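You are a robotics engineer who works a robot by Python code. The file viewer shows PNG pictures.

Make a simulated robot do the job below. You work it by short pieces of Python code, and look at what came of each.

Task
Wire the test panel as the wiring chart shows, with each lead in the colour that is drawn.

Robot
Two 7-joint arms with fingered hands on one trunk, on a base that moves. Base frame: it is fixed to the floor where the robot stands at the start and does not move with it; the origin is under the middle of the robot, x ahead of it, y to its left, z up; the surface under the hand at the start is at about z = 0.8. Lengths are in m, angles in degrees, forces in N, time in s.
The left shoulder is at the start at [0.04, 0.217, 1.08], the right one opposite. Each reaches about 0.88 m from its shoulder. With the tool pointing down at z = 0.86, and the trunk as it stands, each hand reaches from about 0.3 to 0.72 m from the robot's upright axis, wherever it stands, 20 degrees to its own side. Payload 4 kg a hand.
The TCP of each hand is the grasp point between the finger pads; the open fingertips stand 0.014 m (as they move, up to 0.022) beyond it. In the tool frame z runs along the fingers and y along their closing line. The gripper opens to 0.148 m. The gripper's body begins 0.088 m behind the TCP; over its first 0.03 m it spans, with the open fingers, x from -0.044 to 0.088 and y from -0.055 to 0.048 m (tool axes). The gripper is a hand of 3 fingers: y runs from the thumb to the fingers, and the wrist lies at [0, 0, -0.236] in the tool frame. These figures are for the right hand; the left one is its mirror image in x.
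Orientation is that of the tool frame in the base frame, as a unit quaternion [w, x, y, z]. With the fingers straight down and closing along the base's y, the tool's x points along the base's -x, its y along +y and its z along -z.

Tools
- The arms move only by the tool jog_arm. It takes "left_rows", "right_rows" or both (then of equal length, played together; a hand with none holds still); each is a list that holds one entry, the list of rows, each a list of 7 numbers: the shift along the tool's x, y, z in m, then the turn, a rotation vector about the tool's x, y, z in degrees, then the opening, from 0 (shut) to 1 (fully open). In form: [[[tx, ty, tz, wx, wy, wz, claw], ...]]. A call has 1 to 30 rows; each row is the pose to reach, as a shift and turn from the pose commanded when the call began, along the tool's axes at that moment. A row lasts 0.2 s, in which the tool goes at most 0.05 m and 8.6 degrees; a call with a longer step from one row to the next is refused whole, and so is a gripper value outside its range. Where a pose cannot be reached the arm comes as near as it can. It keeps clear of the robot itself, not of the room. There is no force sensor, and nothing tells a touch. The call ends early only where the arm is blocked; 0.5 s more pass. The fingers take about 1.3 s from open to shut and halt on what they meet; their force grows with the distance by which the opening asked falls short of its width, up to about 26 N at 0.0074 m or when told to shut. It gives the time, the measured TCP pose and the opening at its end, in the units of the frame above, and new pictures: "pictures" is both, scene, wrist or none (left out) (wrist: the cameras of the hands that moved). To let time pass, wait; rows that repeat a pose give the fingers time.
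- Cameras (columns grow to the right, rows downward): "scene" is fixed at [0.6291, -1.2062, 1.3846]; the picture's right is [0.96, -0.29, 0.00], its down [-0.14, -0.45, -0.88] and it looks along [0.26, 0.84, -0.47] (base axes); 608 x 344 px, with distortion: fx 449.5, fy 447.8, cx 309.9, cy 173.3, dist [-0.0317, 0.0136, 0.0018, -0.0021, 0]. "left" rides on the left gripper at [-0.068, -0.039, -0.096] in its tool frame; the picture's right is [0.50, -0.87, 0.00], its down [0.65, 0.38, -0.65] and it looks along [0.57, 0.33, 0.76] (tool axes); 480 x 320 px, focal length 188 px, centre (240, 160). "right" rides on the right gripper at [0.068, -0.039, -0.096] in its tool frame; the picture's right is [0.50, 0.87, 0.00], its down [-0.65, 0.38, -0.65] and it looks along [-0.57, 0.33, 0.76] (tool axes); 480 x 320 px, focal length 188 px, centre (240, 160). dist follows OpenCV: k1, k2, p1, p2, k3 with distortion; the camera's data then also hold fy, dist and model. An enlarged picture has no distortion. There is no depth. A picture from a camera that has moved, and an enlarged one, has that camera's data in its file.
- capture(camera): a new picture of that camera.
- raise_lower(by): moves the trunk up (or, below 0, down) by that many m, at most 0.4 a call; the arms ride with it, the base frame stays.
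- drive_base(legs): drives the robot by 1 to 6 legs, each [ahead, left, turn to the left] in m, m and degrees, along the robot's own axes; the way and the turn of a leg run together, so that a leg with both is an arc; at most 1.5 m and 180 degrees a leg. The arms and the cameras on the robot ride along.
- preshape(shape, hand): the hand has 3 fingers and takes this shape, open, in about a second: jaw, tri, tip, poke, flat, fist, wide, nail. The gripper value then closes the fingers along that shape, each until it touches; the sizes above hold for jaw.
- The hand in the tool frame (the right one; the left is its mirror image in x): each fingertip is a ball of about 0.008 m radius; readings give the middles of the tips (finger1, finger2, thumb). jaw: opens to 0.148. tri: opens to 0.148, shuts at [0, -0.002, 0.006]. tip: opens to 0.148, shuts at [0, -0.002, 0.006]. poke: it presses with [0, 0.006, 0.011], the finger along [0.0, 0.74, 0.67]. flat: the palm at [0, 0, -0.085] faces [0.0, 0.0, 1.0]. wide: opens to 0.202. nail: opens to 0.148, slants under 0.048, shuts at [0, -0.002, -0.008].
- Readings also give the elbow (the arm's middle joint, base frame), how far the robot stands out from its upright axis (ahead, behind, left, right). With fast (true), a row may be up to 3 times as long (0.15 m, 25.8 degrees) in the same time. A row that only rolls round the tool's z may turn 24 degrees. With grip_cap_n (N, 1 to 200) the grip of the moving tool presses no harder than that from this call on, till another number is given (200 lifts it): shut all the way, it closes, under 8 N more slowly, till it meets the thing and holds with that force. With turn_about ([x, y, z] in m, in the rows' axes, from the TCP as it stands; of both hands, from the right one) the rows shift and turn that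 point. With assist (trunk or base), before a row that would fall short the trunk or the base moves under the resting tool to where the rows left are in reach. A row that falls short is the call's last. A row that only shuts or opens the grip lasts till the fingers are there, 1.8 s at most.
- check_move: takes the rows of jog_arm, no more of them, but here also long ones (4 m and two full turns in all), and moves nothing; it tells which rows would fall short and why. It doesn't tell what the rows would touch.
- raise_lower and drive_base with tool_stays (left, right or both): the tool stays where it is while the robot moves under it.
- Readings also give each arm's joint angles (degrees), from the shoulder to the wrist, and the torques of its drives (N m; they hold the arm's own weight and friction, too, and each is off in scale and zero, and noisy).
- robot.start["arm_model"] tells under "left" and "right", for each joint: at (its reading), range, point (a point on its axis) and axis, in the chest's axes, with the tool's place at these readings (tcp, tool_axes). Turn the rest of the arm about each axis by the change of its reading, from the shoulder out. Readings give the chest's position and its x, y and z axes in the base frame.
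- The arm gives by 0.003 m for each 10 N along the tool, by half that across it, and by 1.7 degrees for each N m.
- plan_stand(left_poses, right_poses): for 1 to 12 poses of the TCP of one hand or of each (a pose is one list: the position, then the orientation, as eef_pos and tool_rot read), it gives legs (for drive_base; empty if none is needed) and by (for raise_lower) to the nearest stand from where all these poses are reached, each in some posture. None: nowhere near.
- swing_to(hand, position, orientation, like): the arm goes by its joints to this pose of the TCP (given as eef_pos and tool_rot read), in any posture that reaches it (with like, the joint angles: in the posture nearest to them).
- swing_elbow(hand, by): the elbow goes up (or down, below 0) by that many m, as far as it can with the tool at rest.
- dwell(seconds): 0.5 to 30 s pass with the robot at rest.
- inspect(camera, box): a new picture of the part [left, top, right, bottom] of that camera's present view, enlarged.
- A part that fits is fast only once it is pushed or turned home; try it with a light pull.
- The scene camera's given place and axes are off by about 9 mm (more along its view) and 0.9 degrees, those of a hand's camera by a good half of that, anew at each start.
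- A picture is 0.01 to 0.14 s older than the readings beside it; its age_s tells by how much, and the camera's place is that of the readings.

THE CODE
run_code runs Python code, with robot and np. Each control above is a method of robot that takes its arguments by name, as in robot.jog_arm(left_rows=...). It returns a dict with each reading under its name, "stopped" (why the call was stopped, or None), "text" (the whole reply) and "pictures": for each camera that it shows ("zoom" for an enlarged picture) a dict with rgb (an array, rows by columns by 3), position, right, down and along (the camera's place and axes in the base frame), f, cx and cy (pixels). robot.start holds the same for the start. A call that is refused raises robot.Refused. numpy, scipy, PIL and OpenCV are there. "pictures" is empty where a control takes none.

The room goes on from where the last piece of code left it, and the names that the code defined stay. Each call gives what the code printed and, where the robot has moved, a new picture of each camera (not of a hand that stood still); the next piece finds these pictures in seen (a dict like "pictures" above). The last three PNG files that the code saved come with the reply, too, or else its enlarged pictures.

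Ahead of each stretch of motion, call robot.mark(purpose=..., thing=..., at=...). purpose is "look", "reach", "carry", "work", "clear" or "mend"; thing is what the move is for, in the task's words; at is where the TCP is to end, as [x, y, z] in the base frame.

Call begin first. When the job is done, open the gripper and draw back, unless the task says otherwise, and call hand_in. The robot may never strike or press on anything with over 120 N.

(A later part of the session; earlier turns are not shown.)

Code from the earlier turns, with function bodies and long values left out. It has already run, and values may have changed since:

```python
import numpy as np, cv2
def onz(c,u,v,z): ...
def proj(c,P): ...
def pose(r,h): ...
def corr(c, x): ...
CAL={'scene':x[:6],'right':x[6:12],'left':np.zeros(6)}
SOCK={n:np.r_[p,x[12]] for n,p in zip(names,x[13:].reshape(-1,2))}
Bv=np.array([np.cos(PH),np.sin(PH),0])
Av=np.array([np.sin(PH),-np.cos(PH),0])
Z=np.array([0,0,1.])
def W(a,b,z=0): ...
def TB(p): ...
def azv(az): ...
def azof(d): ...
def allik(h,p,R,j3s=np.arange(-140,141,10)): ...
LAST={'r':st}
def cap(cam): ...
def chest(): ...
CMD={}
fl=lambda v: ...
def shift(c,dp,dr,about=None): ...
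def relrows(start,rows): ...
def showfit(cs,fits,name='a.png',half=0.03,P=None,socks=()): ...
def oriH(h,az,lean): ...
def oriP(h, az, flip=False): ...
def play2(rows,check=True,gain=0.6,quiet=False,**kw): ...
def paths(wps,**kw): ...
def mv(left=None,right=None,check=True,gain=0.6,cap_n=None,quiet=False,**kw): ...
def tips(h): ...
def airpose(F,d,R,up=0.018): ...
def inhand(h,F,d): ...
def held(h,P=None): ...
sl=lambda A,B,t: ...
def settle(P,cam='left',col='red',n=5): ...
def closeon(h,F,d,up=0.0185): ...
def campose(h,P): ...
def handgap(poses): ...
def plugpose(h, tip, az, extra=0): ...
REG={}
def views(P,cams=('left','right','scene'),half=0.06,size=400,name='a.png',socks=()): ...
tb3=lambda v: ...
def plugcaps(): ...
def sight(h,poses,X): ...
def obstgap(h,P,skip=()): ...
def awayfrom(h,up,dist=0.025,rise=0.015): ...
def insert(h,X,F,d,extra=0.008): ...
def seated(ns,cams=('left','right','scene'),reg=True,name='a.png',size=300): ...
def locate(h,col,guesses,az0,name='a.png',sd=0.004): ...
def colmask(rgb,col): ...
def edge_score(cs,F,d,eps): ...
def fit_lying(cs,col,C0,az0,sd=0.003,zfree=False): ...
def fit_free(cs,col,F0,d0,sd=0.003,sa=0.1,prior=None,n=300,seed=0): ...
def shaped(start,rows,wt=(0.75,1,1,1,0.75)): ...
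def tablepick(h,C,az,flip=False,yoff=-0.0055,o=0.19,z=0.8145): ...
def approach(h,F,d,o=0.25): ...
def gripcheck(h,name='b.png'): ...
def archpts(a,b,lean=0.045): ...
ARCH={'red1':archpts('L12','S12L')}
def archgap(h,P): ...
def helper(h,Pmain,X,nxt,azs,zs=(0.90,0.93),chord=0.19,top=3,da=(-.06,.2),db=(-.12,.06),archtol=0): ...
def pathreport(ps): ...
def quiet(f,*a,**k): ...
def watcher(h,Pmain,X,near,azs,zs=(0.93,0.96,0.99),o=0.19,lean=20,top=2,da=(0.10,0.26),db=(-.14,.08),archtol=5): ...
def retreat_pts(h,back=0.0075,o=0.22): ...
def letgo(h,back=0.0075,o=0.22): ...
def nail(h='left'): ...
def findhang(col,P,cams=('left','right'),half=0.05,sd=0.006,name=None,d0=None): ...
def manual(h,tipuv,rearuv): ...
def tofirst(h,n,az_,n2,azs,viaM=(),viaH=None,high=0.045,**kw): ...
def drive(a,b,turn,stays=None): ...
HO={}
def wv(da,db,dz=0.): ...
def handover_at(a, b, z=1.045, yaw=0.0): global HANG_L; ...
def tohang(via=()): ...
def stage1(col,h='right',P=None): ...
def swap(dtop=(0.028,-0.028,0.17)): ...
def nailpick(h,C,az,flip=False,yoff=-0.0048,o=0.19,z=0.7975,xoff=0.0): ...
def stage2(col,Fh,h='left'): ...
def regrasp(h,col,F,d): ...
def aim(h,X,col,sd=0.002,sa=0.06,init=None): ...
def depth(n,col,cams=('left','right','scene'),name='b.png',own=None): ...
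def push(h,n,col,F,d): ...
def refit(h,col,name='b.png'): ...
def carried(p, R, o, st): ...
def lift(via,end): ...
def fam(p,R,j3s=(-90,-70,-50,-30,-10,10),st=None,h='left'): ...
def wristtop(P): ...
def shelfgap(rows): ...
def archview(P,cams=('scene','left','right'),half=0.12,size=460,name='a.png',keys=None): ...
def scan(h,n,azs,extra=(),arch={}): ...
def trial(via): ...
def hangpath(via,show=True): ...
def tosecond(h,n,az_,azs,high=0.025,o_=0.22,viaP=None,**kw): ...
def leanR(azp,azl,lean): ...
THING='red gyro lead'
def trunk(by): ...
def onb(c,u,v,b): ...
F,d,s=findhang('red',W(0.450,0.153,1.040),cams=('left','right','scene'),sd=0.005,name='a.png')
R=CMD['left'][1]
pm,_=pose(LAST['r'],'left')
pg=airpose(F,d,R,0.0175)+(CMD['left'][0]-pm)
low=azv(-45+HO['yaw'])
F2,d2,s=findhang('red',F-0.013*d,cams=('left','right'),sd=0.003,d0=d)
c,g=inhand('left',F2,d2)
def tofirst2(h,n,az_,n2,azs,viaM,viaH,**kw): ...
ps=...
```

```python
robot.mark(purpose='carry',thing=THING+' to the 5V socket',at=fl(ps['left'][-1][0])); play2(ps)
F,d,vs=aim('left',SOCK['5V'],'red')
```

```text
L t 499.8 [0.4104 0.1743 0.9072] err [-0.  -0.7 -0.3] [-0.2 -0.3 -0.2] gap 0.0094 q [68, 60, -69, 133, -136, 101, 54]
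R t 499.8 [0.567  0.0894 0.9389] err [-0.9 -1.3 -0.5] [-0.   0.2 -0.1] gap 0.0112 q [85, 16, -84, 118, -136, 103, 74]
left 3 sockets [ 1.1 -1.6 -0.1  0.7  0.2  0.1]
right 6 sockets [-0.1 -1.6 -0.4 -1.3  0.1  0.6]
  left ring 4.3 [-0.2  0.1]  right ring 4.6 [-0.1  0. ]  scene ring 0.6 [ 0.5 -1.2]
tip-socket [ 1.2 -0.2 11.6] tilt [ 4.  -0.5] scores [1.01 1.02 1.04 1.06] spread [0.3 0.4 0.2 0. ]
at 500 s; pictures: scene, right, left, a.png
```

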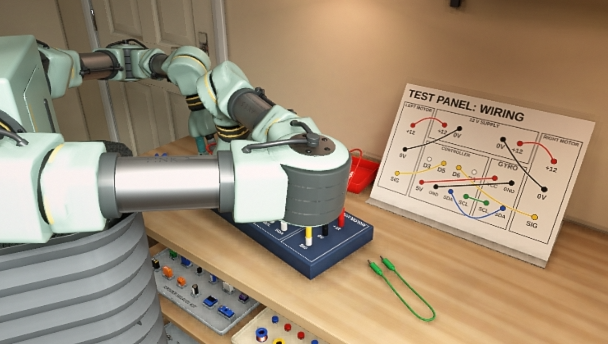

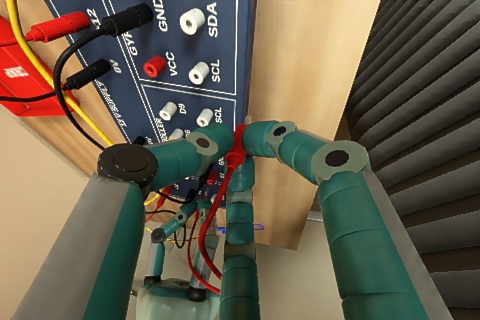

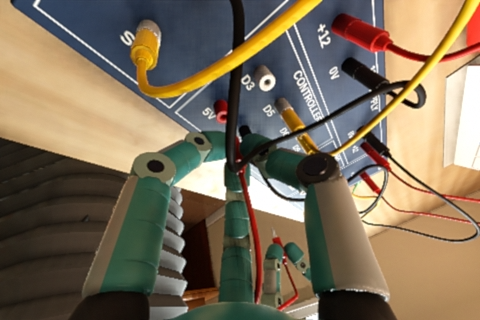

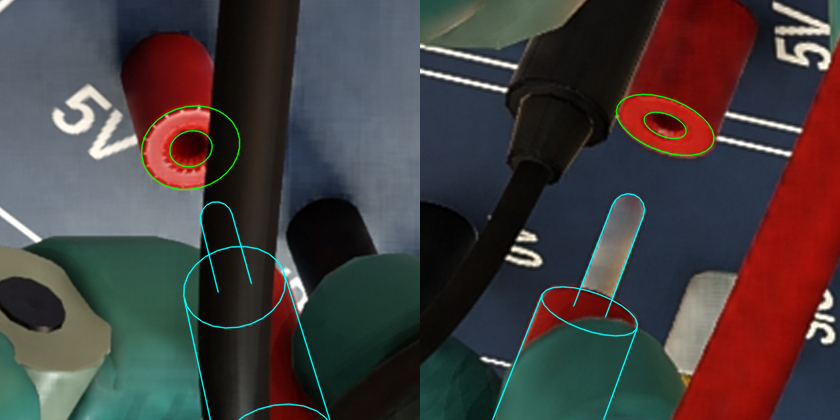

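```python
F0,d0=held('left'); T0=F0+0.014*d0
cl=vs[0]; x=REG['left'][0]
c_un=corr(cap('left'),CAL['left']); c_rg=shift(c_un,x[:3],x[3:])
def rayof(c,uv):
    v=c['along']+(uv[0]-c['cx'])/c['f']*c['right']+(uv[1]-c['cy'])/c['f']*c['down']; return v/np.linalg.norm(v)
uv=proj(c_un,T0)[0]; r1=rayof(c_rg,uv); T=F+0.014*d; r2=(T-vs[1]['position'])/np.linalg.norm(T-vs[1]['position'])
A=np.stack([r1,-r2],1); t=np.linalg.lstsq(A,vs[1]['position']-c_rg['position'],rcond=None)[0]; P1=c_rg['position']+t[0]*r1; P2=vs[1]['position']+t[1]*r2
X=SOCK['5V']; print(tb3(P1-X),tb3(P2-X),tb3(T-X),'held dir',np.degrees([d0@Av,d0@Bv]).round(1),'ray',np.round([r2@Av,r2@Bv,r2[2]],2))
dd=(d+d0)/np.linalg.norm(d+d0); Fx=P2-0.014*dd; showfit(vs,[(Fx,dd)],half=0.026,P=X+0.013*Z,socks=[X])
```

```text
[ 1.3 -0.1 13.7] [ 1.2 -0.3 13.7] [ 1.  -0.2 13.6] held dir [0.3 0.1] ray [-0.79  0.38 -0.47]
at 500 s; pictures: a.png
```

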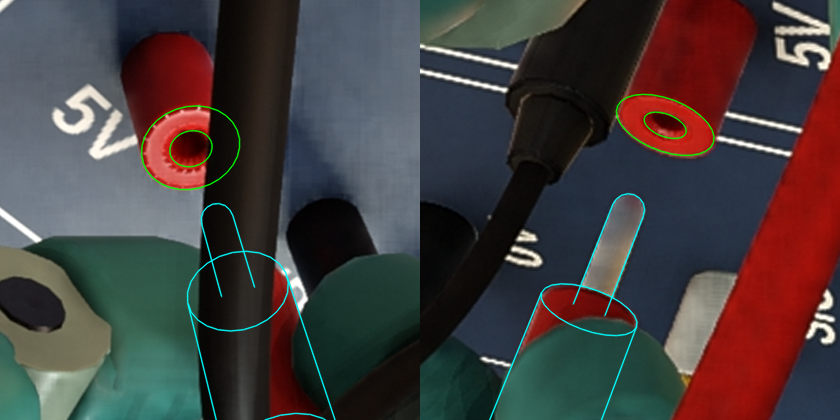

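```python
push('left','5V','red',Fx,dd)
```

```text
L t 501.9 [0.4096 0.1752 0.8779] err [-1.   0.5  6.3] [ 0.1 -0.2  0.1] gap 0.0104 q [65, 58, -72, 132, -140, 100, 54]
[[-10.4, 6.0, 4.6], [10.2, 4.8, 4.5], [0.1, -10.2, 4.8]] shoulder torque drop 4.5
5V proud by -1.5 mm score 0.19, at 0: 0.11, at +4: 0.12
at 502 s; pictures: scene, left, b.png
```

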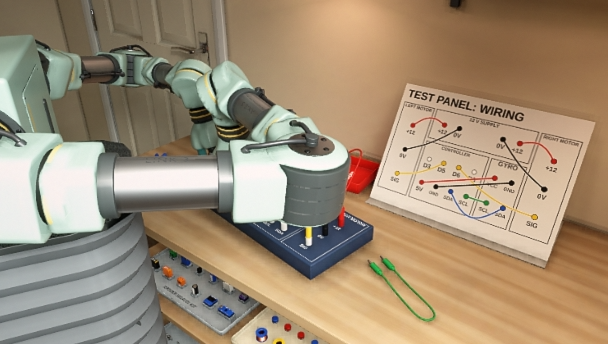

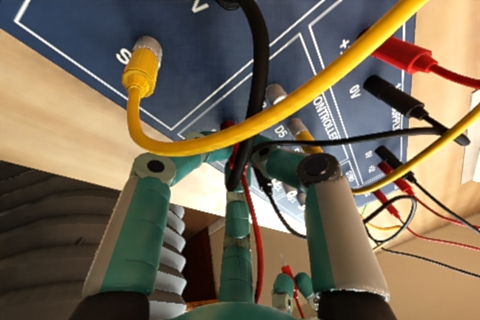

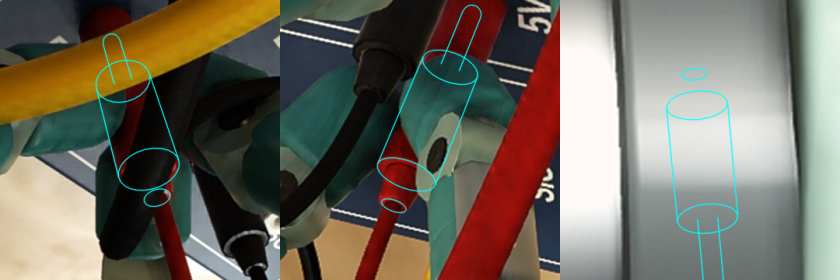

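```python
X=SOCK['VCC']; scan('right','VCC',(15,20,25,30)); PM=(*plugpose('right',X+0.011*Z,24),0.)
def reach(h,P):
    C,Rc=chest(); s=[q for q,e,w in allik(h,Rc.T@(P[0]-C),Rc.T@P[1],(-90,-70,-50)) if q[5]>0 and q[1]<90]; return round(s[0][3]) if s else None
def watchscan(h,PM,X,As,Bs,Zs,azs,lean,top=6):
    oth='right' if h=='left' else 'left'; best=[]
    for a in As:
      for b in Bs:
        for z in Zs:
          for az in azs:
            P=(W(a,b,z),oriH(h,az,lean),0.19); m,u,v=sight(h,{h:P,oth:PM},X+0.005*Z)
            if m>4 and 20<u<460 and 20<v<300: best.append((m,a,b,z,az,P))
    for t in sorted(best,key=lambda t:-t[0])[:top]: print(t[:5],obstgap(h,t[5]),{k:v for k,v in archgap(h,t[5]).items() if v<40},'J4',reach(h,t[5]),'gap',handgap({h:t[5],oth:PM}))
watchscan('left',PM,X,(0.38,0.40,0.42),(0.125,0.14,0.155),(0.94,0.97),(-70,-55,-40),10,10)
```

```text
right VCC 15 9.7 open 10.8 {'yel1': -9, 'g': 5}
   right VCC 20 11.8 open 13.3 {'yel1': -7, 'g': 6}
   right VCC 25 13.7 open 13.6 {'yel1': -5, 'g': 6}
   right VCC 30 12.8 open 12.8 {'black2': 7, 'yel1': -3, 'g': 6}
(np.float64(15.4), 0.38, 0.155, 0.94, -40) 37.5 {'black1': 17, 'yel2': 16} J4 139 gap 0.111
(np.float64(12.9), 0.4, 0.155, 0.94, -40) 33.3 {'black1': 7, 'yel2': 24, 'g': 29} J4 137 gap 0.093
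(np.float64(12.4), 0.38, 0.14, 0.94, -40) 44.2 {'black1': 29, 'yel2': 28} J4 142 gap 0.117
(np.float64(10.3), 0.38, 0.155, 0.97, -40) 65.5 {'black1': 24, 'yel2': 32} J4 138 gap 0.115
(np.float64(10.0), 0.42, 0.155, 0.94, -40) 30.5 {'black1': -1, 'yel2': 35, 'g': 16} J4 135 gap 0.075
(np.float64(9.7), 0.4, 0.14, 0.94, -40) 34.9 {'black1': 20, 'yel2': 35, 'g': 39} J4 140 gap 0.099
(np.float64(9.3), 0.38, 0.125, 0.94, -40) 49.0 {} J4 None gap 0.123
(np.float64(7.6), 0.4, 0.155, 0.97, -40) 62.2 {'black1': 16} J4 137 gap 0.095
(np.float64(7.3), 0.38, 0.14, 0.97, -40) 69.7 {'black1': 38} J4 141 gap 0.117
(np.float64(6.5), 0.4, 0.125, 0.94, -40) 40.5 {'black1': 32} J4 142 gap 0.106
at 502 s; pictures: none, as the robot has not moved
```

```python
def second(h,n,PM,PW,midW,viaP,o_=0.22):
    o='left' if h=='right' else 'right'; up,aw=retreat_pts(o,o=o_); keepc=CMD[o]; CMD[o]=[keepc[0]+0.0075*Z,keepc[1],o_]
    ps=paths({o:[up,(W(*midW),sl(up[1],PW[1],.25),o_),PW],h:[(W(*viaP),sl(CMD[h][1],PM[1],.8),0.),PM]},v=0.018,w=6,smooth=0.6); CMD[o]=keepc; g,ch=pathreport(ps); assert g>0.015 and ch<0.245
    t=robot.check_move(**{k+'_rows':[relrows(CMD[k],v)] for k,v in ps.items()})['text']; assert t.startswith('every row'),t
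    letgo(o,o=o_); robot.mark(purpose='carry',thing=THING+' to socket '+n,at=fl(PM[0])); play2(ps)
second('right','VCC',PM,(W(0.39,0.15,0.945),oriH('left',-40,10),0.19),(0.39,0.163,0.935),(0.582,0.165,0.928),o_=0.2)
F,d,vs=aim('right',SOCK['VCC'],'red')
```

```text
left post gap 2.9 arches {'red1': 55, 'black1': -14, 'yel1': 70, 'yel2': 6, 'g': 16}
right post gap 18.4 arches {'black1': 89, 'red2': 30, 'black2': 27, 'yel1': -8, 'yel2': 90, 'g': -10}
rows 10 min gap 0.091 chord 0.187 0.205
L t 503.2 [0.4114 0.1746 0.8787] err [ 0.8 -0.1 -0.4] [0.  0.2 0. ] gap 0.0312 q [66, 58, -72, 132, -140, 101, 54]
L t 505.7 [0.3901 0.1497 0.9451] err [ 0.1 -0.3  0.1] [-0.   0.1 -0.1] gap 0.0275 q [74, 54, -68, 140, -142, 125, 89]
R t 505.7 [0.5898 0.1937 0.9068] err [ 1.9  3.  -0.7] [ 0.1  0.  -0.1] gap 0.0112 q [83, 10, -86, 93, -134, 95, 60]
left 3 sockets [ 0.7 -1.3  0.2 -0.9 -0.6 -0.1]
right 4 sockets [ 1.1 -0.9 -0.2  0.6  0.1  0.4]
  left ring 4.3 [ 0.5 -0.3]  right ring 5.0 [-0.1  0.1]  scene ring 0.8 [-1.2  0.6]
tip-socket [ 3.2  2.4 11.1] tilt [0.1 0.2] scores [0.99 1.   0.99 0.99] spread [0.1 0.  0.  0.1]
at 506 s; pictures: scene, right, left, a.png
```

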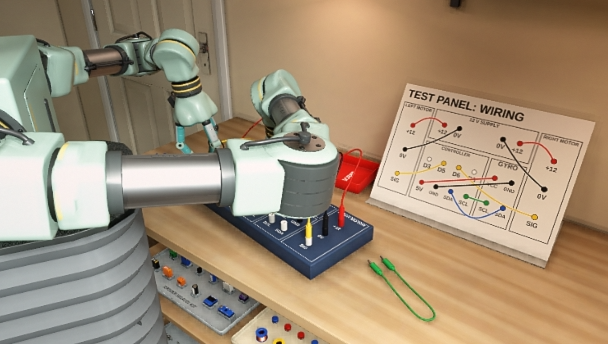

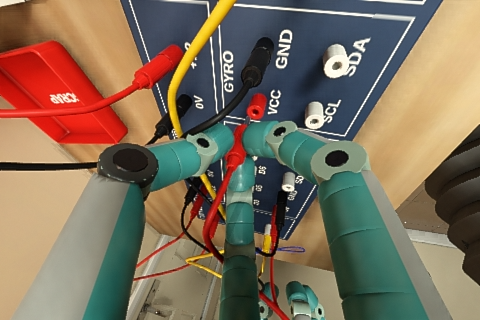

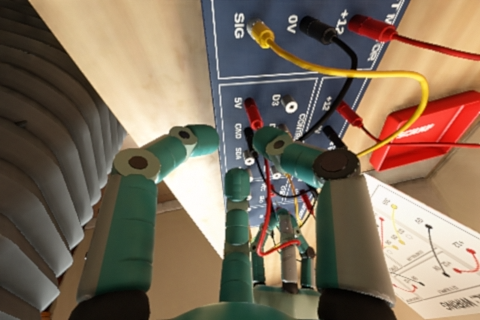

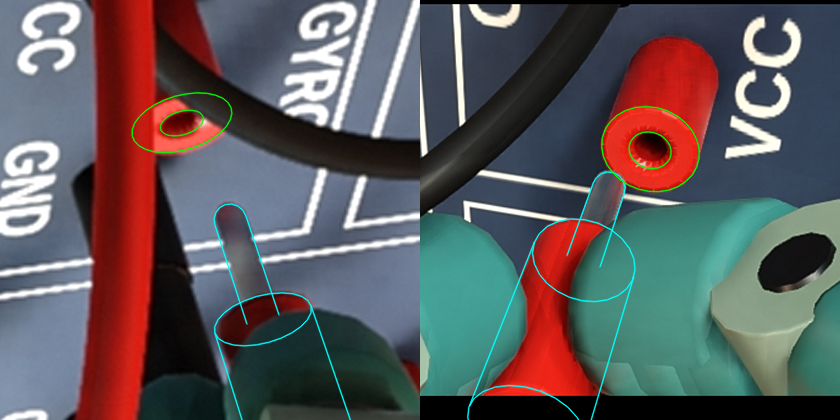

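```python
push('right','VCC','red',F,d)
ARCH['f']=archpts('5V','VCC',0.0)
seated(['5V','LSIG','L0'],cams=('left','right'),size=260)
```

```text
R t 507.6 [0.5868 0.1917 0.8798] err [1.  1.6 7.8] [ 0.3 -0.6 -0.1] gap 0.0121 q [80, 9, -87, 93, -136, 92, 62]
[[8.8, 5.9, 4.2], [-9.9, 5.1, 3.4], [0.1, -12.4, 5.4]] shoulder torque drop 5.3
VCC proud by -0.3 mm score 0.39, at 0: 0.37, at +4: 0.13
left {'D3': (-1.9, 0.1), 'D9': (-2.1, 0.2), 'SDA': (-2.1, 0.2)}
  reg [ 0.7 -1.1  0.2 -1.  -0.7 -0.5] worst 1.1
right {'SCL': (-2.4, -0.2), 'SDA': (-2.8, -0.1), 'gSDA': (-1.5, -0.3)}
  reg [ 0.7 -0.7 -0.7 -0.9 -0.9  0. ] worst 0.7
at 508 s; pictures: scene, right, b.png, a.png
```

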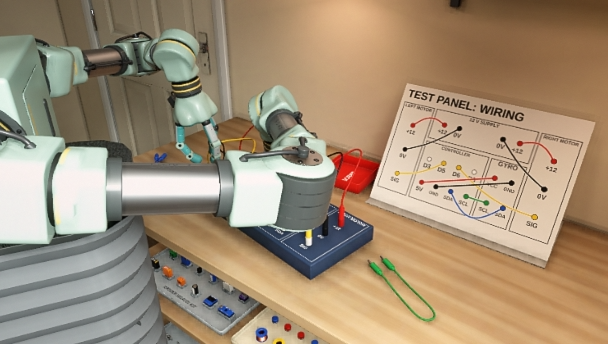

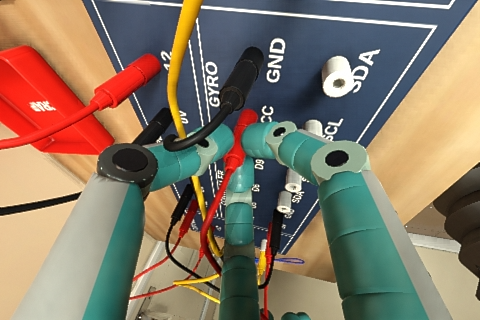

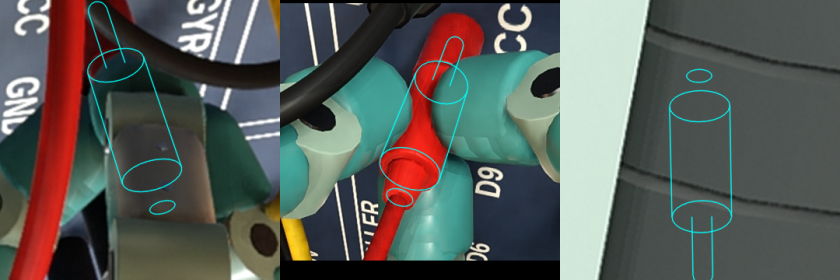

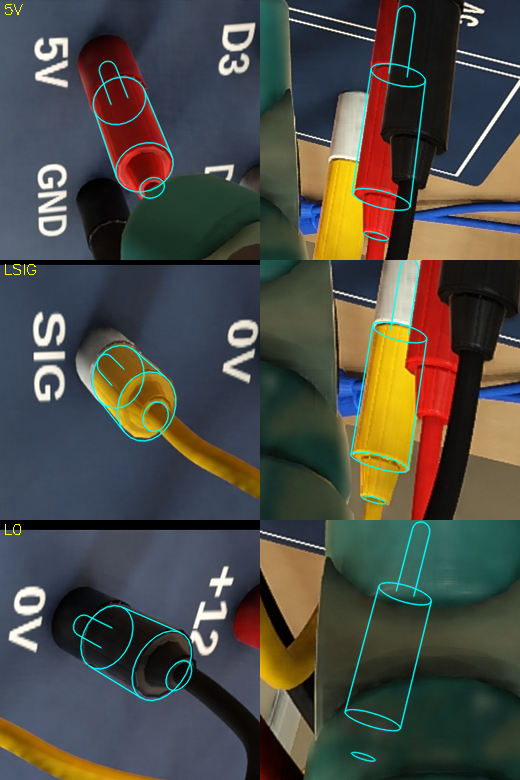

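```python
SBL=(0.40,-0.30,-3); handover_at(0.27,0.165,1.055,-3)
PR=carried(HO['P']+wv(0.128,-0.055),oriH('right',37,32),0.33,SBL); print(TB(PR[0]))
up,aw=retreat_pts('right',o=0.2); keepc=CMD['right']; CMD['right']=[keepc[0]+0.0075*Z,keepc[1],0.2]
L=[(W(0.375,0.15,0.99),oriH('left',-55,6),0.19),(W(0.345,0.18,1.035),oriP('left',-110),0.19)]
Rr=[up,aw,(W(0.60,0.10,0.99),sl(aw[1],PR[1],.5),0.25),PR]
ps=paths({'left':L,'right':Rr},v=0.025,smooth=0.8); pathreport(ps)
t=robot.check_move(**{k+'_rows':[relrows(CMD[k] if k=='left' else keepc,v)] for k,v in ps.items()})['text'].split('\n')[0]; CMD['right']=keepc; print(t); assert t.startswith('every')
letgo('right',o=0.2); THING='blue lead'; robot.mark(purpose='reach',thing=THING,at=fl(W(0.07,0.245,0.81))); r=play2(ps)
r=drive(*SBL)
```

```text
[0.5819 0.071  1.055 ]
left post gap 48.9 arches {'red1': 96, 'black1': 20, 'yel1': 103, 'yel2': 30, 'g': 46, 'f': 21}
right post gap 0.6 arches {'black1': 94, 'red2': 29, 'black2': 28, 'yel1': -4, 'yel2': 87, 'g': -11, 'f': 5}
rows 10 min gap 0.107 chord 0.213 0.262
every row is in reach
R t 509.3 [0.5855 0.1892 0.8807] err [-0.3 -0.9  1.2] [ 0.2 -0.2  0.1] gap 0.0307 q [80, 9, -87, 93, -136, 93, 62]
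L t 512.0 [0.3456 0.1811 1.0364] err [0.6 1.1 1.4] [-0.1  0.2 -0.2] gap 0.0281 q [96, 60, -75, 126, -124, 132, 31]
R t 512.0 [0.5823 0.071  1.0559] err [0.4 0.1 0.9] [-0.1  0.1  0.2] gap 0.0474 q [94, 21, -74, 134, -142, 111, 96]
t 514.0 stand [ 0.396 -0.296 -2.5  ] [0.1338 0.0917 1.0365] [0.3947 0.1041 1.0554] chest z 1.1694
at 514 s; pictures: scene, right, left
```

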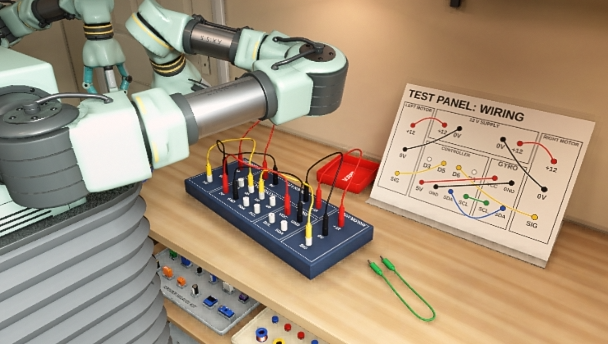

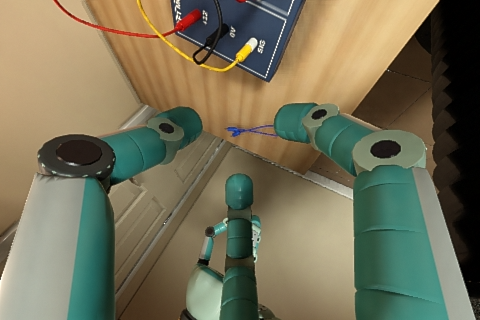

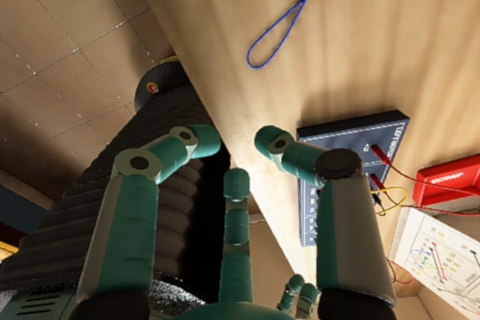

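```python
seated(['VCC','gGND','GND'],cams=('scene',),reg=False,size=260,name='b.png')
Rp=oriP('left',-154); nail()
mv([(W(0.085,0.22,0.93),sl(CMD['left'][1],Rp,.75),0.4),(W(0.059,0.262,0.868),Rp,0.2)],v=0.03,vo=0.12,cap_n=200,smooth=1.0)
REG.clear(); P=W(0.063,0.239,0.806); vs=views(P,('left',),half=0.045,size=520,name=None)
pl=[fit_lying(vs,'blue',W(0.0695,0.2453,0.806),-153.9,0.002),fit_lying(vs,'blue',W(0.057,0.2319,0.806),-127.5,0.002)]
for C,az,s in pl: print(TB(C),round(az,1),round(s,2))
showfit(vs,[(C+0.013*azv(az),azv(az)) for C,az,s in pl],'a.png',0.045,P)
```

```text
L t 517.8 [0.0595 0.2599 0.8672] err [ 0.5 -2.1 -0.8] [-0.1 -0.1 -0.2] gap 0.0316 q [84, 51, -93, 83, -123, 99, -60]
[0.0673 0.2442 0.806 ] -153.0 0.83
[0.055  0.2316 0.806 ] -126.7 0.72
at 518 s; pictures: scene, left, b.png, a.png
```

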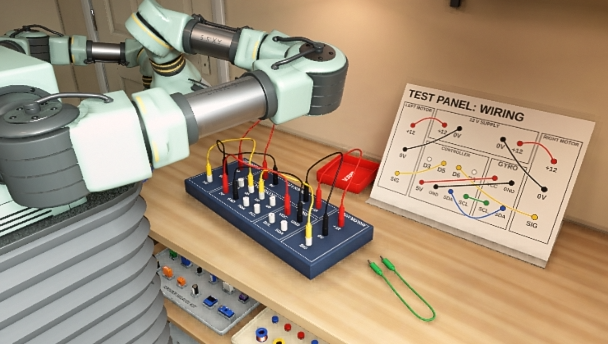

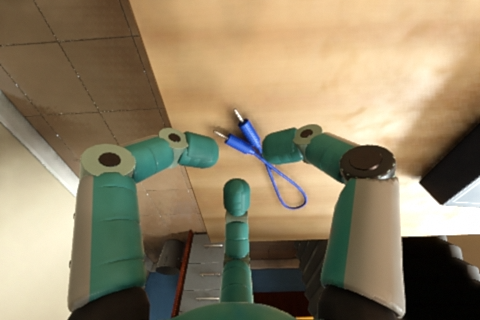

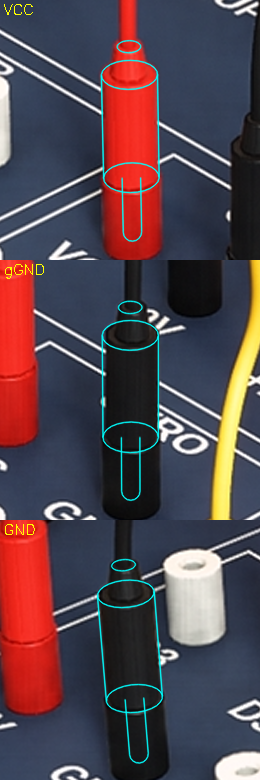

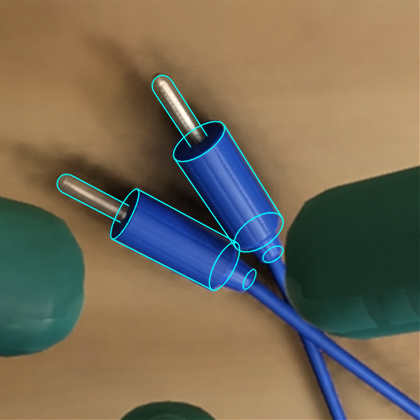

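```python
C1,az1,_=pl[0]; Rp=oriP('left',az1); u_=azv(az1); v_=azv(az1+90)
pm,_=pose(LAST['r'],'left'); dxy=(CMD['left'][0]-pm)*np.array([1,1,0])
def f2at(u,v,z,o):
    r_=8+74*o; return (np.r_[C1[:2],z]+(u+0.866*r_)/1000*u_+(v-0.5*r_)/1000*v_+dxy,Rp,o)
robot.mark(purpose='work',thing=THING+': part its two plugs',at=fl(f2at(-4,34,0.801,0.3)[0]))
mv([f2at(21,15,0.822,0.3),f2at(21,15,0.801,0.3)],v=0.018,gain=0,smooth=0.2); print(tips('left'))
mv([f2at(16,26,0.801,0.3),f2at(-2,35,0.801,0.3),f2at(-6,24,0.803,0.3)],v=0.007,gain=0,smooth=0.4); print(tips('left'))
vs=views(W(0.055,0.24,0.806),('left',),half=0.05,size=520,name='a.png')
```

```text
L t 519.5 [0.0472 0.2877 0.8027] err [1.4 0.6 1.7] [-0.6  0.  -0.2] gap 0.0418 q [77, 46, -92, 69, -121, 91, -64]
[[-26.1, 15.1, -6.9], [25.0, 15.1, -9.2], [0.1, -29.5, -8.3]]
L t 521.7 [0.0511 0.2586 0.8027] err [ 1.1 -0.4 -0.3] [-0.4  0.2 -0.2] gap 0.043 q [77, 50, -92, 79, -123, 91, -58]
[[-26.1, 15.1, -6.9], [27.6, 14.9, -7.9], [0.1, -29.5, -8.3]]
at 522 s; pictures: scene, left, a.png
```

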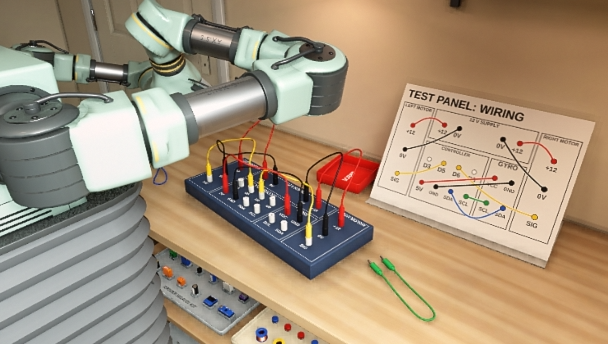

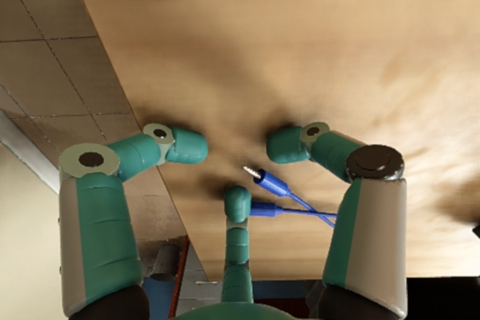

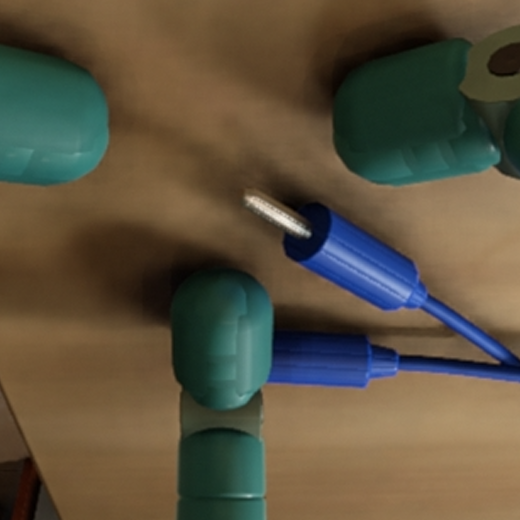

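```python
c=vs[0]
def seedfrom(c,tip,rear):
    a=onz(c,*tip,0.806); b=onz(c,*rear,0.806); d=(a-b)/np.linalg.norm(a-b); return a-0.027*d,azof(d)
C1s,a1s=seedfrom(c,(254,200),(420,298)); b=onz(c,397,362,0.806); a=onz(c,280,357,0.806); d_=(a-b)/np.linalg.norm(a-b); C2s,a2s=b+0.02*d_,azof(d_)
pl=[fit_lying(vs,'blue',C1s,a1s,0.002),fit_lying(vs,'blue',C2s,a2s,0.002)]
for C,az,s in pl: print(TB(C),round(az,1),round(s,2))
showfit(vs,[(C+0.013*azv(az),azv(az)) for C,az,s in pl],'a.png',0.05,W(0.055,0.24,0.806))
C1,az1,_=pl[0]; C2,az2,_=pl[1]; u_=azv(az1); v_=azv(az1+90)
for s_ in(0.029,0.013,0,-0.013,-0.02): q=C2+s_*azv(az2)-C1; print(s_,round(1000*q@u_,1),round(1000*q@v_,1))
pm,Rm=pose(LAST['r'],'left')
for t in LAST['r']['left_fingertips']: q=pm+Rm@np.array(t)-C1; print('tip',round(1000*q@u_,1),round(1000*q@v_,1))
```

```text
[0.0733 0.2385 0.806 ] -135.3 0.65
[0.0638 0.2085 0.806 ] -99.1 0.42
0.029 8.9 44.9
0.013 -4.1 35.5
0 -14.6 27.8
-0.013 -25.1 20.2
-0.02 -30.7 16.0
tip 59.4 7.8
tip 8.3 24.3
tip 20.7 -26.5
at 522 s; pictures: a.png
```

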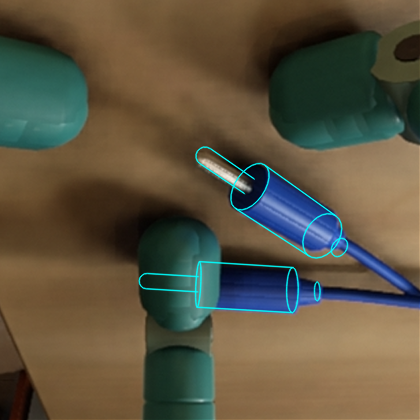

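```python
Rp=oriP('left',az1); pm,_=pose(LAST['r'],'left'); dxy=(CMD['left'][0]-pm)*np.array([1,1,0])
cen=lambda u,v,z,o:(np.r_[C1[:2],z]+u/1000*u_+v/1000*v_+dxy,Rp,o)
robot.mark(purpose='reach',thing=THING,at=fl(cen(0,5,0.8,0.18)[0]))
mv([cen(21,5.5,0.802,0.21),cen(0,5.5,0.8015,0.18)],v=0.007,w=6,gain=0,smooth=0.4); print(tips('left'))
vs=views(C1,('left',),half=0.035,size=520,name=None); C1n,azn,s=fit_lying(vs,'blue',C1,az1,0.003); print(TB(C1n),azn,s); showfit(vs,[(C1n+0.013*azv(azn),azv(azn))],'a.png',0.035,C1)
pm,Rm=pose(LAST['r'],'left'); print((Rm.T@(C1n-pm)*1000).round(1))
```

```text
L t 523.7 [0.0681 0.2337 0.8023] err [-0.2 -1.3  0.8] [-0.3 -0.1  0.1] gap 0.0276 q [74, 52, -90, 87, -127, 93, -34]
[[-18.0, 9.6, -9.1], [19.6, 12.2, -7.9], [0.0, -22.2, -7.5]]
[0.0821 0.233  0.806 ] -120.99131707403406 0.23192954021049944
[10.4 -9.5 -3.6]
at 524 s; pictures: scene, left, a.png
```

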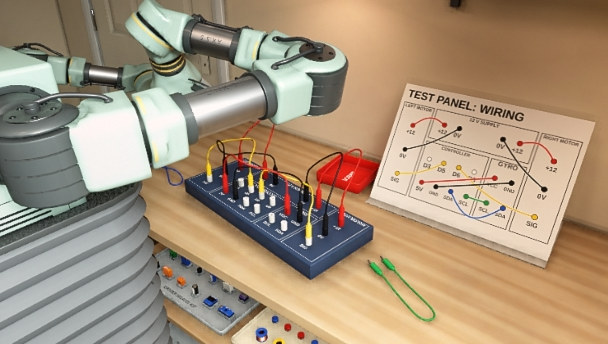

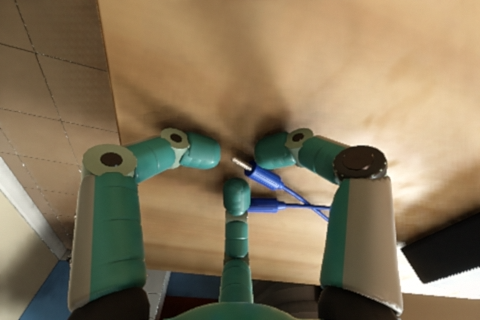

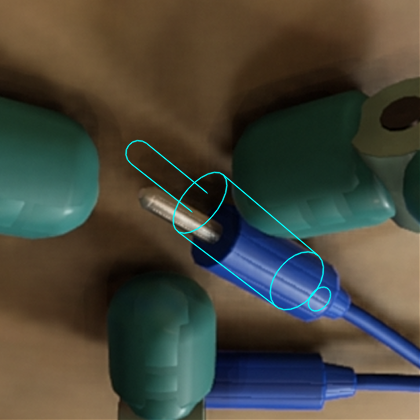

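```python
Pc=W(0.085,0.212,0.806); vs=views(Pc,('left',),half=0.05,size=520,name='b.png')
c=corr(cap('left'),CAL['left']); C1s,a1s=seedfrom(c,(235.5,159.5),(284,187.5)); b=onz(c,285,206,0.806); a=onz(c,252,205,0.806); d_=(a-b)/np.linalg.norm(a-b); C2s,a2s=b+0.02*d_,azof(d_)
pl=[fit_lying(vs,'blue',C1s,a1s,0.002),fit_lying(vs,'blue',C2s,a2s,0.002)]
for C,az,s in pl: print(TB(C),round(az,1),round(s,2))
showfit(vs,[(C+0.013*azv(az),azv(az)) for C,az,s in pl],'a.png',0.05,Pc)
C1,az1,_=pl[0]; C2,az2,_=pl[1]
th=C2-0.017*azv(az2+90); print('thumb to the other plug axis',round(1000*abs((th-C1)@azv(az1+90)),1),'along',round(1000*(th-C1)@azv(az1),1))
```

```text
[0.0881 0.2276 0.806 ] -114.2 0.62
[0.0957 0.1967 0.806 ] -77.4 0.38
thumb to the other plug axis 11.5 along -9.4
at 524 s; pictures: b.png, a.png
```

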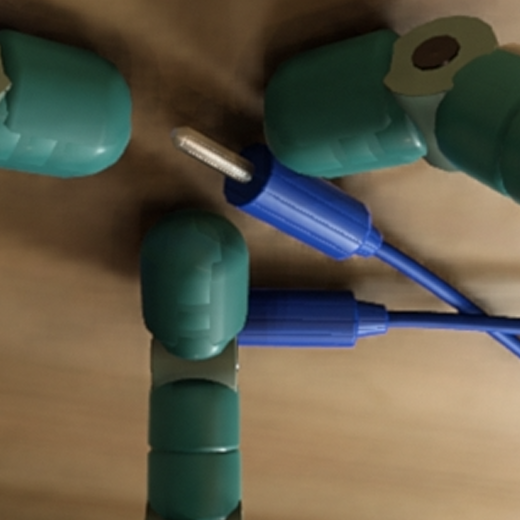

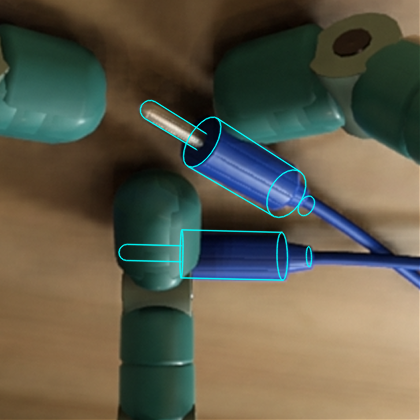

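```python
p0,R0_,_=CMD['left']; Rp=oriP('left',az2)
robot.mark(purpose='reach',thing=THING,at=fl(C2))
mv([(p0+0.022*Z,R0_,0.19),(np.r_[C2[:2],0.85]+0.006*azv(az2+90),Rp,0.17)],v=0.015,w=7.5,smooth=0.6)
REG.clear(); Pc=(C1+C2)/2; vs=views(Pc,('left',),half=0.045,size=520,name=None)
pl=[fit_lying(vs,'blue',C1,az1,0.002),fit_lying(vs,'blue',C2,az2,0.002)]
for C,az,s in pl: print(TB(C),round(az,1),round(s,2))
showfit(vs,[(C+0.013*azv(az),azv(az)) for C,az,s in pl],'a.png',0.045,Pc); print(tips('left'))
C1,az1,_=pl[0]; C2,az2,_=pl[1]
th=C2-0.0145*azv(az2+90); print('thumb to the other plug axis',round(1000*abs((th-C1)@azv(az1+90)),1),'along',round(1000*(th-C1)@azv(az1),1))
```

```text
L t 526.5 [0.0967 0.1913 0.8484] err [-0.3  0.4 -1.6] [-0.  -0.4  0.1] gap 0.0257 q [72, 56, -80, 103, -134, 105, 29]
[0.087  0.2284 0.806 ] -117.2 0.62
[0.0896 0.2027 0.806 ] -86.4 0.73
[[-18.0, 9.6, -9.1], [17.9, 10.5, -7.4], [0.1, -21.0, -7.8]]
thumb to the other plug axis 9.2 along -6.6
at 527 s; pictures: scene, left, a.png
```

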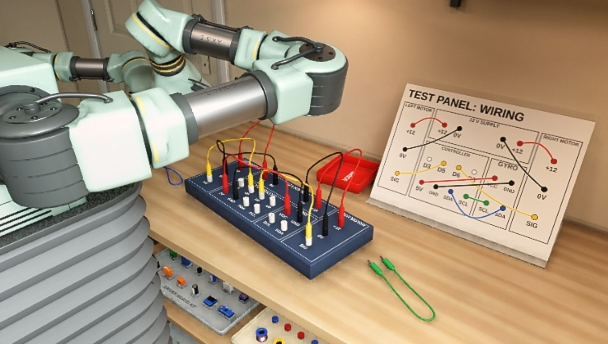

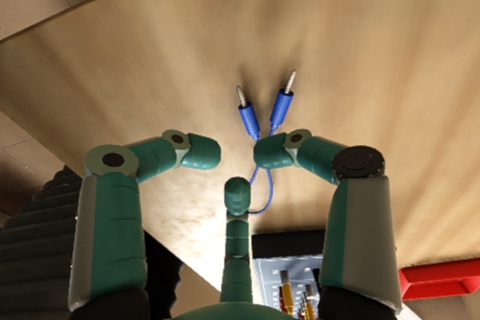

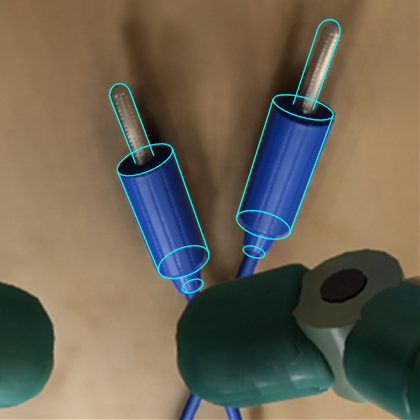

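```python
Rp=oriP('left',az2); u_=azv(az2); v_=azv(az2+90); pm,_=pose(LAST['r'],'left'); dxy=(CMD['left'][0]-pm)*np.array([1,1,0])
that=lambda u,v,z,o:(np.r_[C2[:2],z]+u/1000*u_+(v+8+74*o)/1000*v_+dxy,Rp,o)
mv([that(14,-15.5,0.823,0.24),that(14,-15.5,0.801,0.24)],v=0.016,gain=0,smooth=0.2); print(tips('left'))
mv([that(10,-23,0.801,0.24),that(0,-21,0.801,0.24)],v=0.006,gain=0,smooth=0.3); print(tips('left'))
vs=views(C2,('left',),half=0.04,size=520,name=None); C2n,azn,s=fit_lying(vs,'blue',C2,az2,0.003); print(TB(C2n),azn,s); showfit(vs,[(C2n+0.013*azv(azn),azv(azn))],'a.png',0.04,C2)
pm,Rm=pose(LAST['r'],'left'); print((Rm.T@(C2n-pm)*1000).round(1))
```

```text
L t 529.0 [0.0769 0.1927 0.805 ] err [0.5 1.3 4. ] [ 0.2 -0.4  0.2] gap 0.0339 q [68, 57, -82, 99, -134, 98, 19]
[[-21.1, 13.3, -7.8], [21.5, 13.0, -7.6], [0.1, -25.3, -9.0]]
L t 530.5 [0.0913 0.1996 0.8065] err [1.2 1.8 5.5] [ 0.5 -0.9  0.4] gap 0.0358 q [68, 55, -82, 99, -134, 98, 21]
[[-21.1, 13.3, -7.8], [21.5, 13.0, -7.6], [-0.2, -27.0, -7.8]]
[0.0873 0.2111 0.806 ] -83.86002360213551 0.6769700451504167
[ -3.1 -11.7   0.7]
at 531 s; pictures: scene, left, a.png
```

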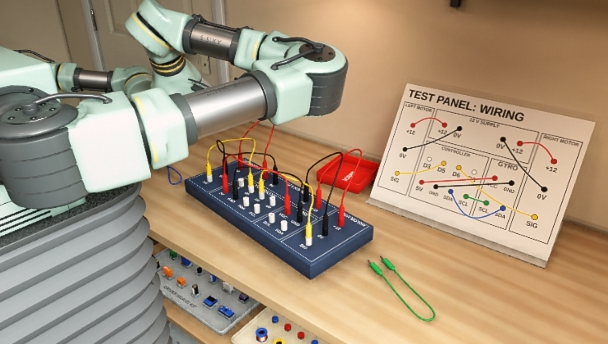

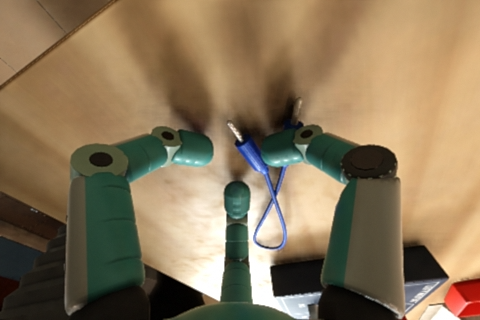

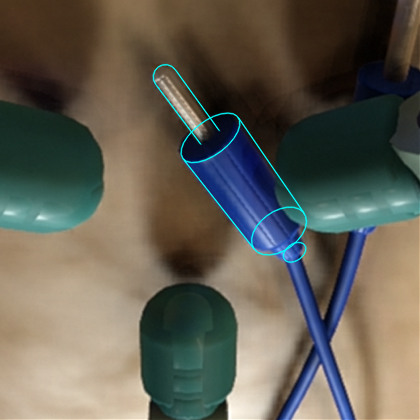

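```python
p0,R0_,_=CMD['left']; robot.mark(purpose='work',thing=THING+': part its two plugs',at=fl(W(0.055,0.22,0.801)))
mv([(p0+0.025*Z,R0_,0.24),(W(0.056,0.221,0.85),oriP('left',-130),0.02)],v=0.015,w=7.5,smooth=0.6); print(tips('left'))
REG.clear(); Pc=W(0.085,0.222,0.806); vs=views(Pc,('left',),half=0.05,size=520,name='a.png')
```

```text
L t 533.0 [0.0564 0.2203 0.8497] err [ 0.4 -0.7 -0.3] [-0.1  0.1 -0.2] gap 0.0032 q [80, 56, -89, 93, -127, 99, -31]
[[-7.5, 2.5, -10.4], [5.7, 3.8, -9.9], [-0.8, -8.2, -9.8]]
at 533 s; pictures: scene, left, a.png
```

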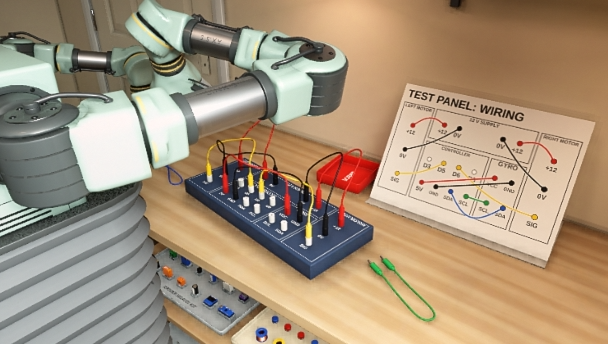

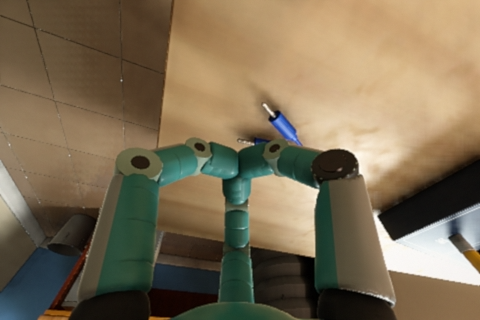

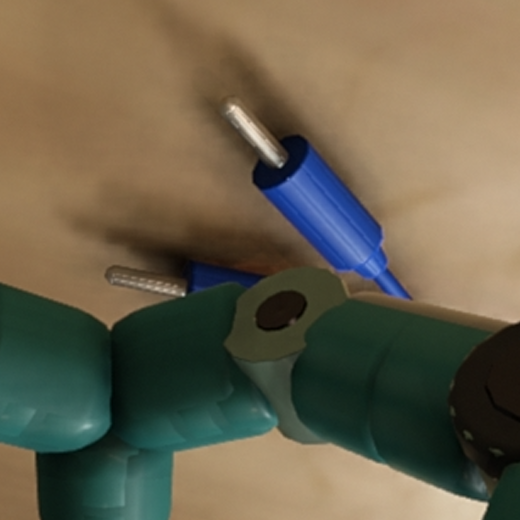

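```python
c=vs[0]; C1s,a1s=seedfrom(c,(233,107),(383,275)); C1,az1,s=fit_lying(vs,'blue',C1s,a1s,0.0015)
t2=onz(c,114,276,0.806); b2=onz(c,187,287,0.806); d_=(t2-b2)/np.linalg.norm(t2-b2); C2,az2=t2-0.027*d_,azof(d_)
print(TB(C1),az1,s,TB(C2),az2,np.linalg.norm(t2-b2)); showfit(vs,[(C+0.013*azv(az),azv(az)) for C,az in((C1,az1),(C2,az2))],'a.png',0.05,Pc)
for s_ in(0.027,0.021,0.013,0,-0.013): print(s_,TB(C1+s_*azv(az1))[:2],TB(C2+s_*azv(az2))[:2],round(1000*np.linalg.norm(C1+s_*azv(az1)-C2-s_*azv(az2)),1))
vr=views(Pc,('right','scene'),half=0.06,size=420,name=None); showfit(vr,[(C+0.013*azv(az),azv(az)) for C,az in((C1,az1),(C2,az2))],'b.png',0.06,Pc)
```

```text
[0.0911 0.2354 0.806 ] -118.25430228233046 0.5950236873638748 [0.0864 0.2135 0.806 ] -80.37263528912217 0.014604352838074828
0.027 [0.0673 0.2482] [0.0597 0.209 ] 39.9
0.021 [0.0726 0.2453] [0.0657 0.21  ] 36.0
0.013 [0.0796 0.2415] [0.0735 0.2113] 30.8
0 [0.0911 0.2354] [0.0864 0.2135] 22.4
-0.013 [0.1025 0.2292] [0.0992 0.2157] 14.0
at 533 s; pictures: a.png, b.png
```

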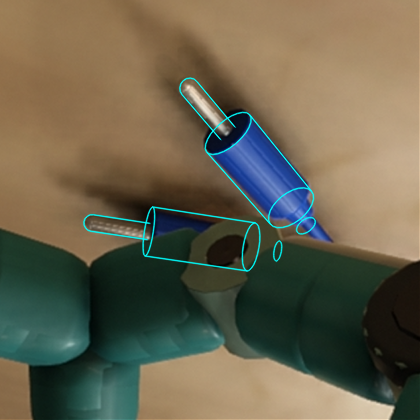

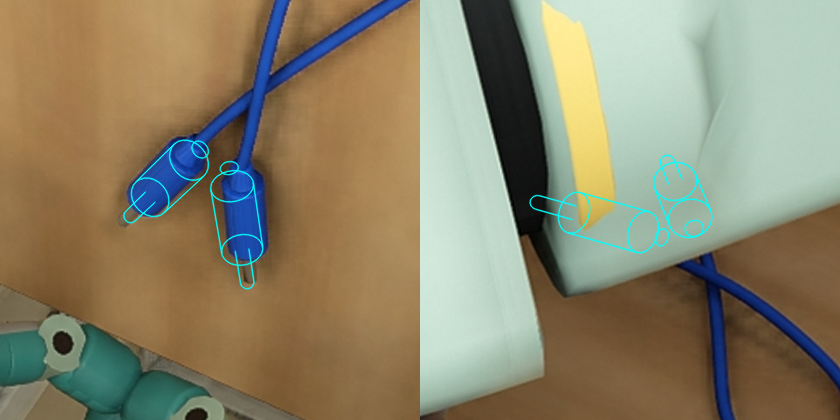

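```python
M=(C1+0.028*azv(az1)+C2+0.028*azv(az2))/2+0.0005*Av-0.001*Bv; Rs=oriP('left',-130); pm,_=pose(LAST['r'],'left'); dxy=(CMD['left'][0]-pm)*np.array([1,1,0])
p=np.r_[M[:2],0.801]-Rs@np.array([0.0025,-0.0022,0])+dxy; print(TB(p))
r=mv([(p+0.02*Z,Rs,0.02),(p,Rs,0.02)],v=0.016,gain=0,smooth=0.2); e=pose(r,'left')[0][2]-p[2]
assert e<0.003
play2({'left':[(p,Rs,o) for o in(0.09,0.16,0.23,0.30,0.30)]},gain=0); print(tips('left'))
vr=views(Pc,('left','right'),half=0.06,size=420,name='a.png')
```

```text
[0.0596 0.2279 0.801 ]
L t 534.4 [0.0595 0.2285 0.803 ] err [-0.1  0.5  2. ] [-0.2  0.  -0.1] gap 0.0028 q [74, 54, -89, 88, -127, 93, -30]
L t 537.3 [0.061  0.2278 0.8032] err [ 1.4 -0.1  2.2] [-0.3  0.2 -0.2] gap 0.048 q [74, 54, -89, 88, -127, 93, -30]
[[-26.1, 14.8, -7.9], [27.6, 16.1, -7.9], [0.1, -31.1, -8.2]]
at 537 s; pictures: scene, left, a.png
```

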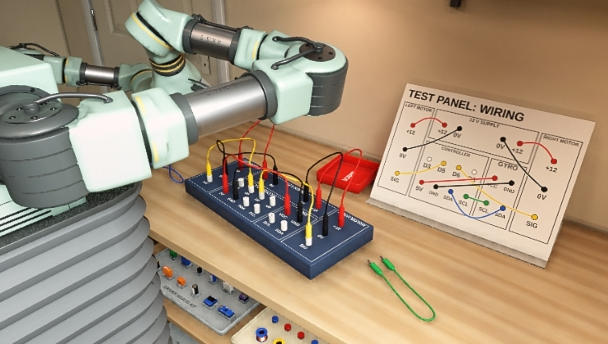

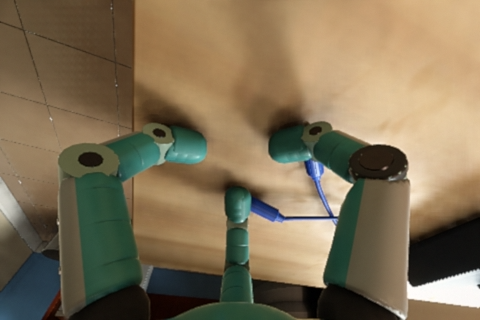

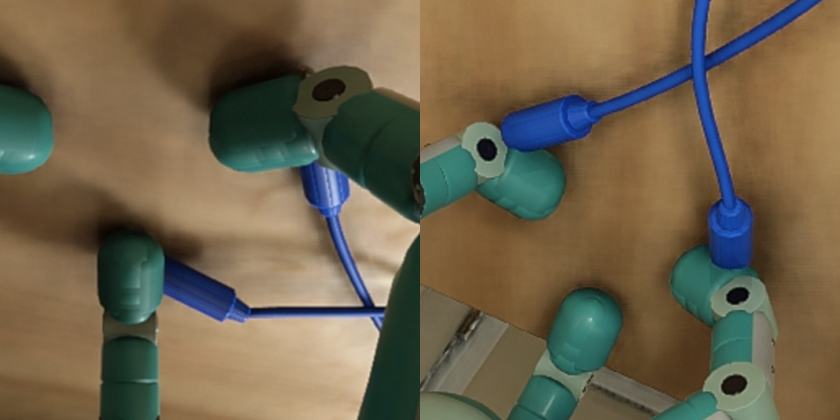

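```python
p0,R0_,_=CMD['left']; robot.mark(purpose='reach',thing=THING,at=fl(W(0.095,0.25,0.8)))
mv([(p0+0.025*Z,R0_,0.28),(W(0.09,0.245,0.86),R0_,0.19)],v=0.015,w=7.5,smooth=0.6)
REG.clear(); Pc=W(0.095,0.225,0.806); vs=views(Pc,('left','right'),half=0.065,size=520,name='a.png')
```

```text
L t 539.2 [0.0891 0.2442 0.8607] err [-0.9 -0.8  0.7] [-0.2  0.2 -0.2] gap 0.0289 q [81, 51, -89, 89, -127, 101, -30]
at 539 s; pictures: scene, left, a.png
```

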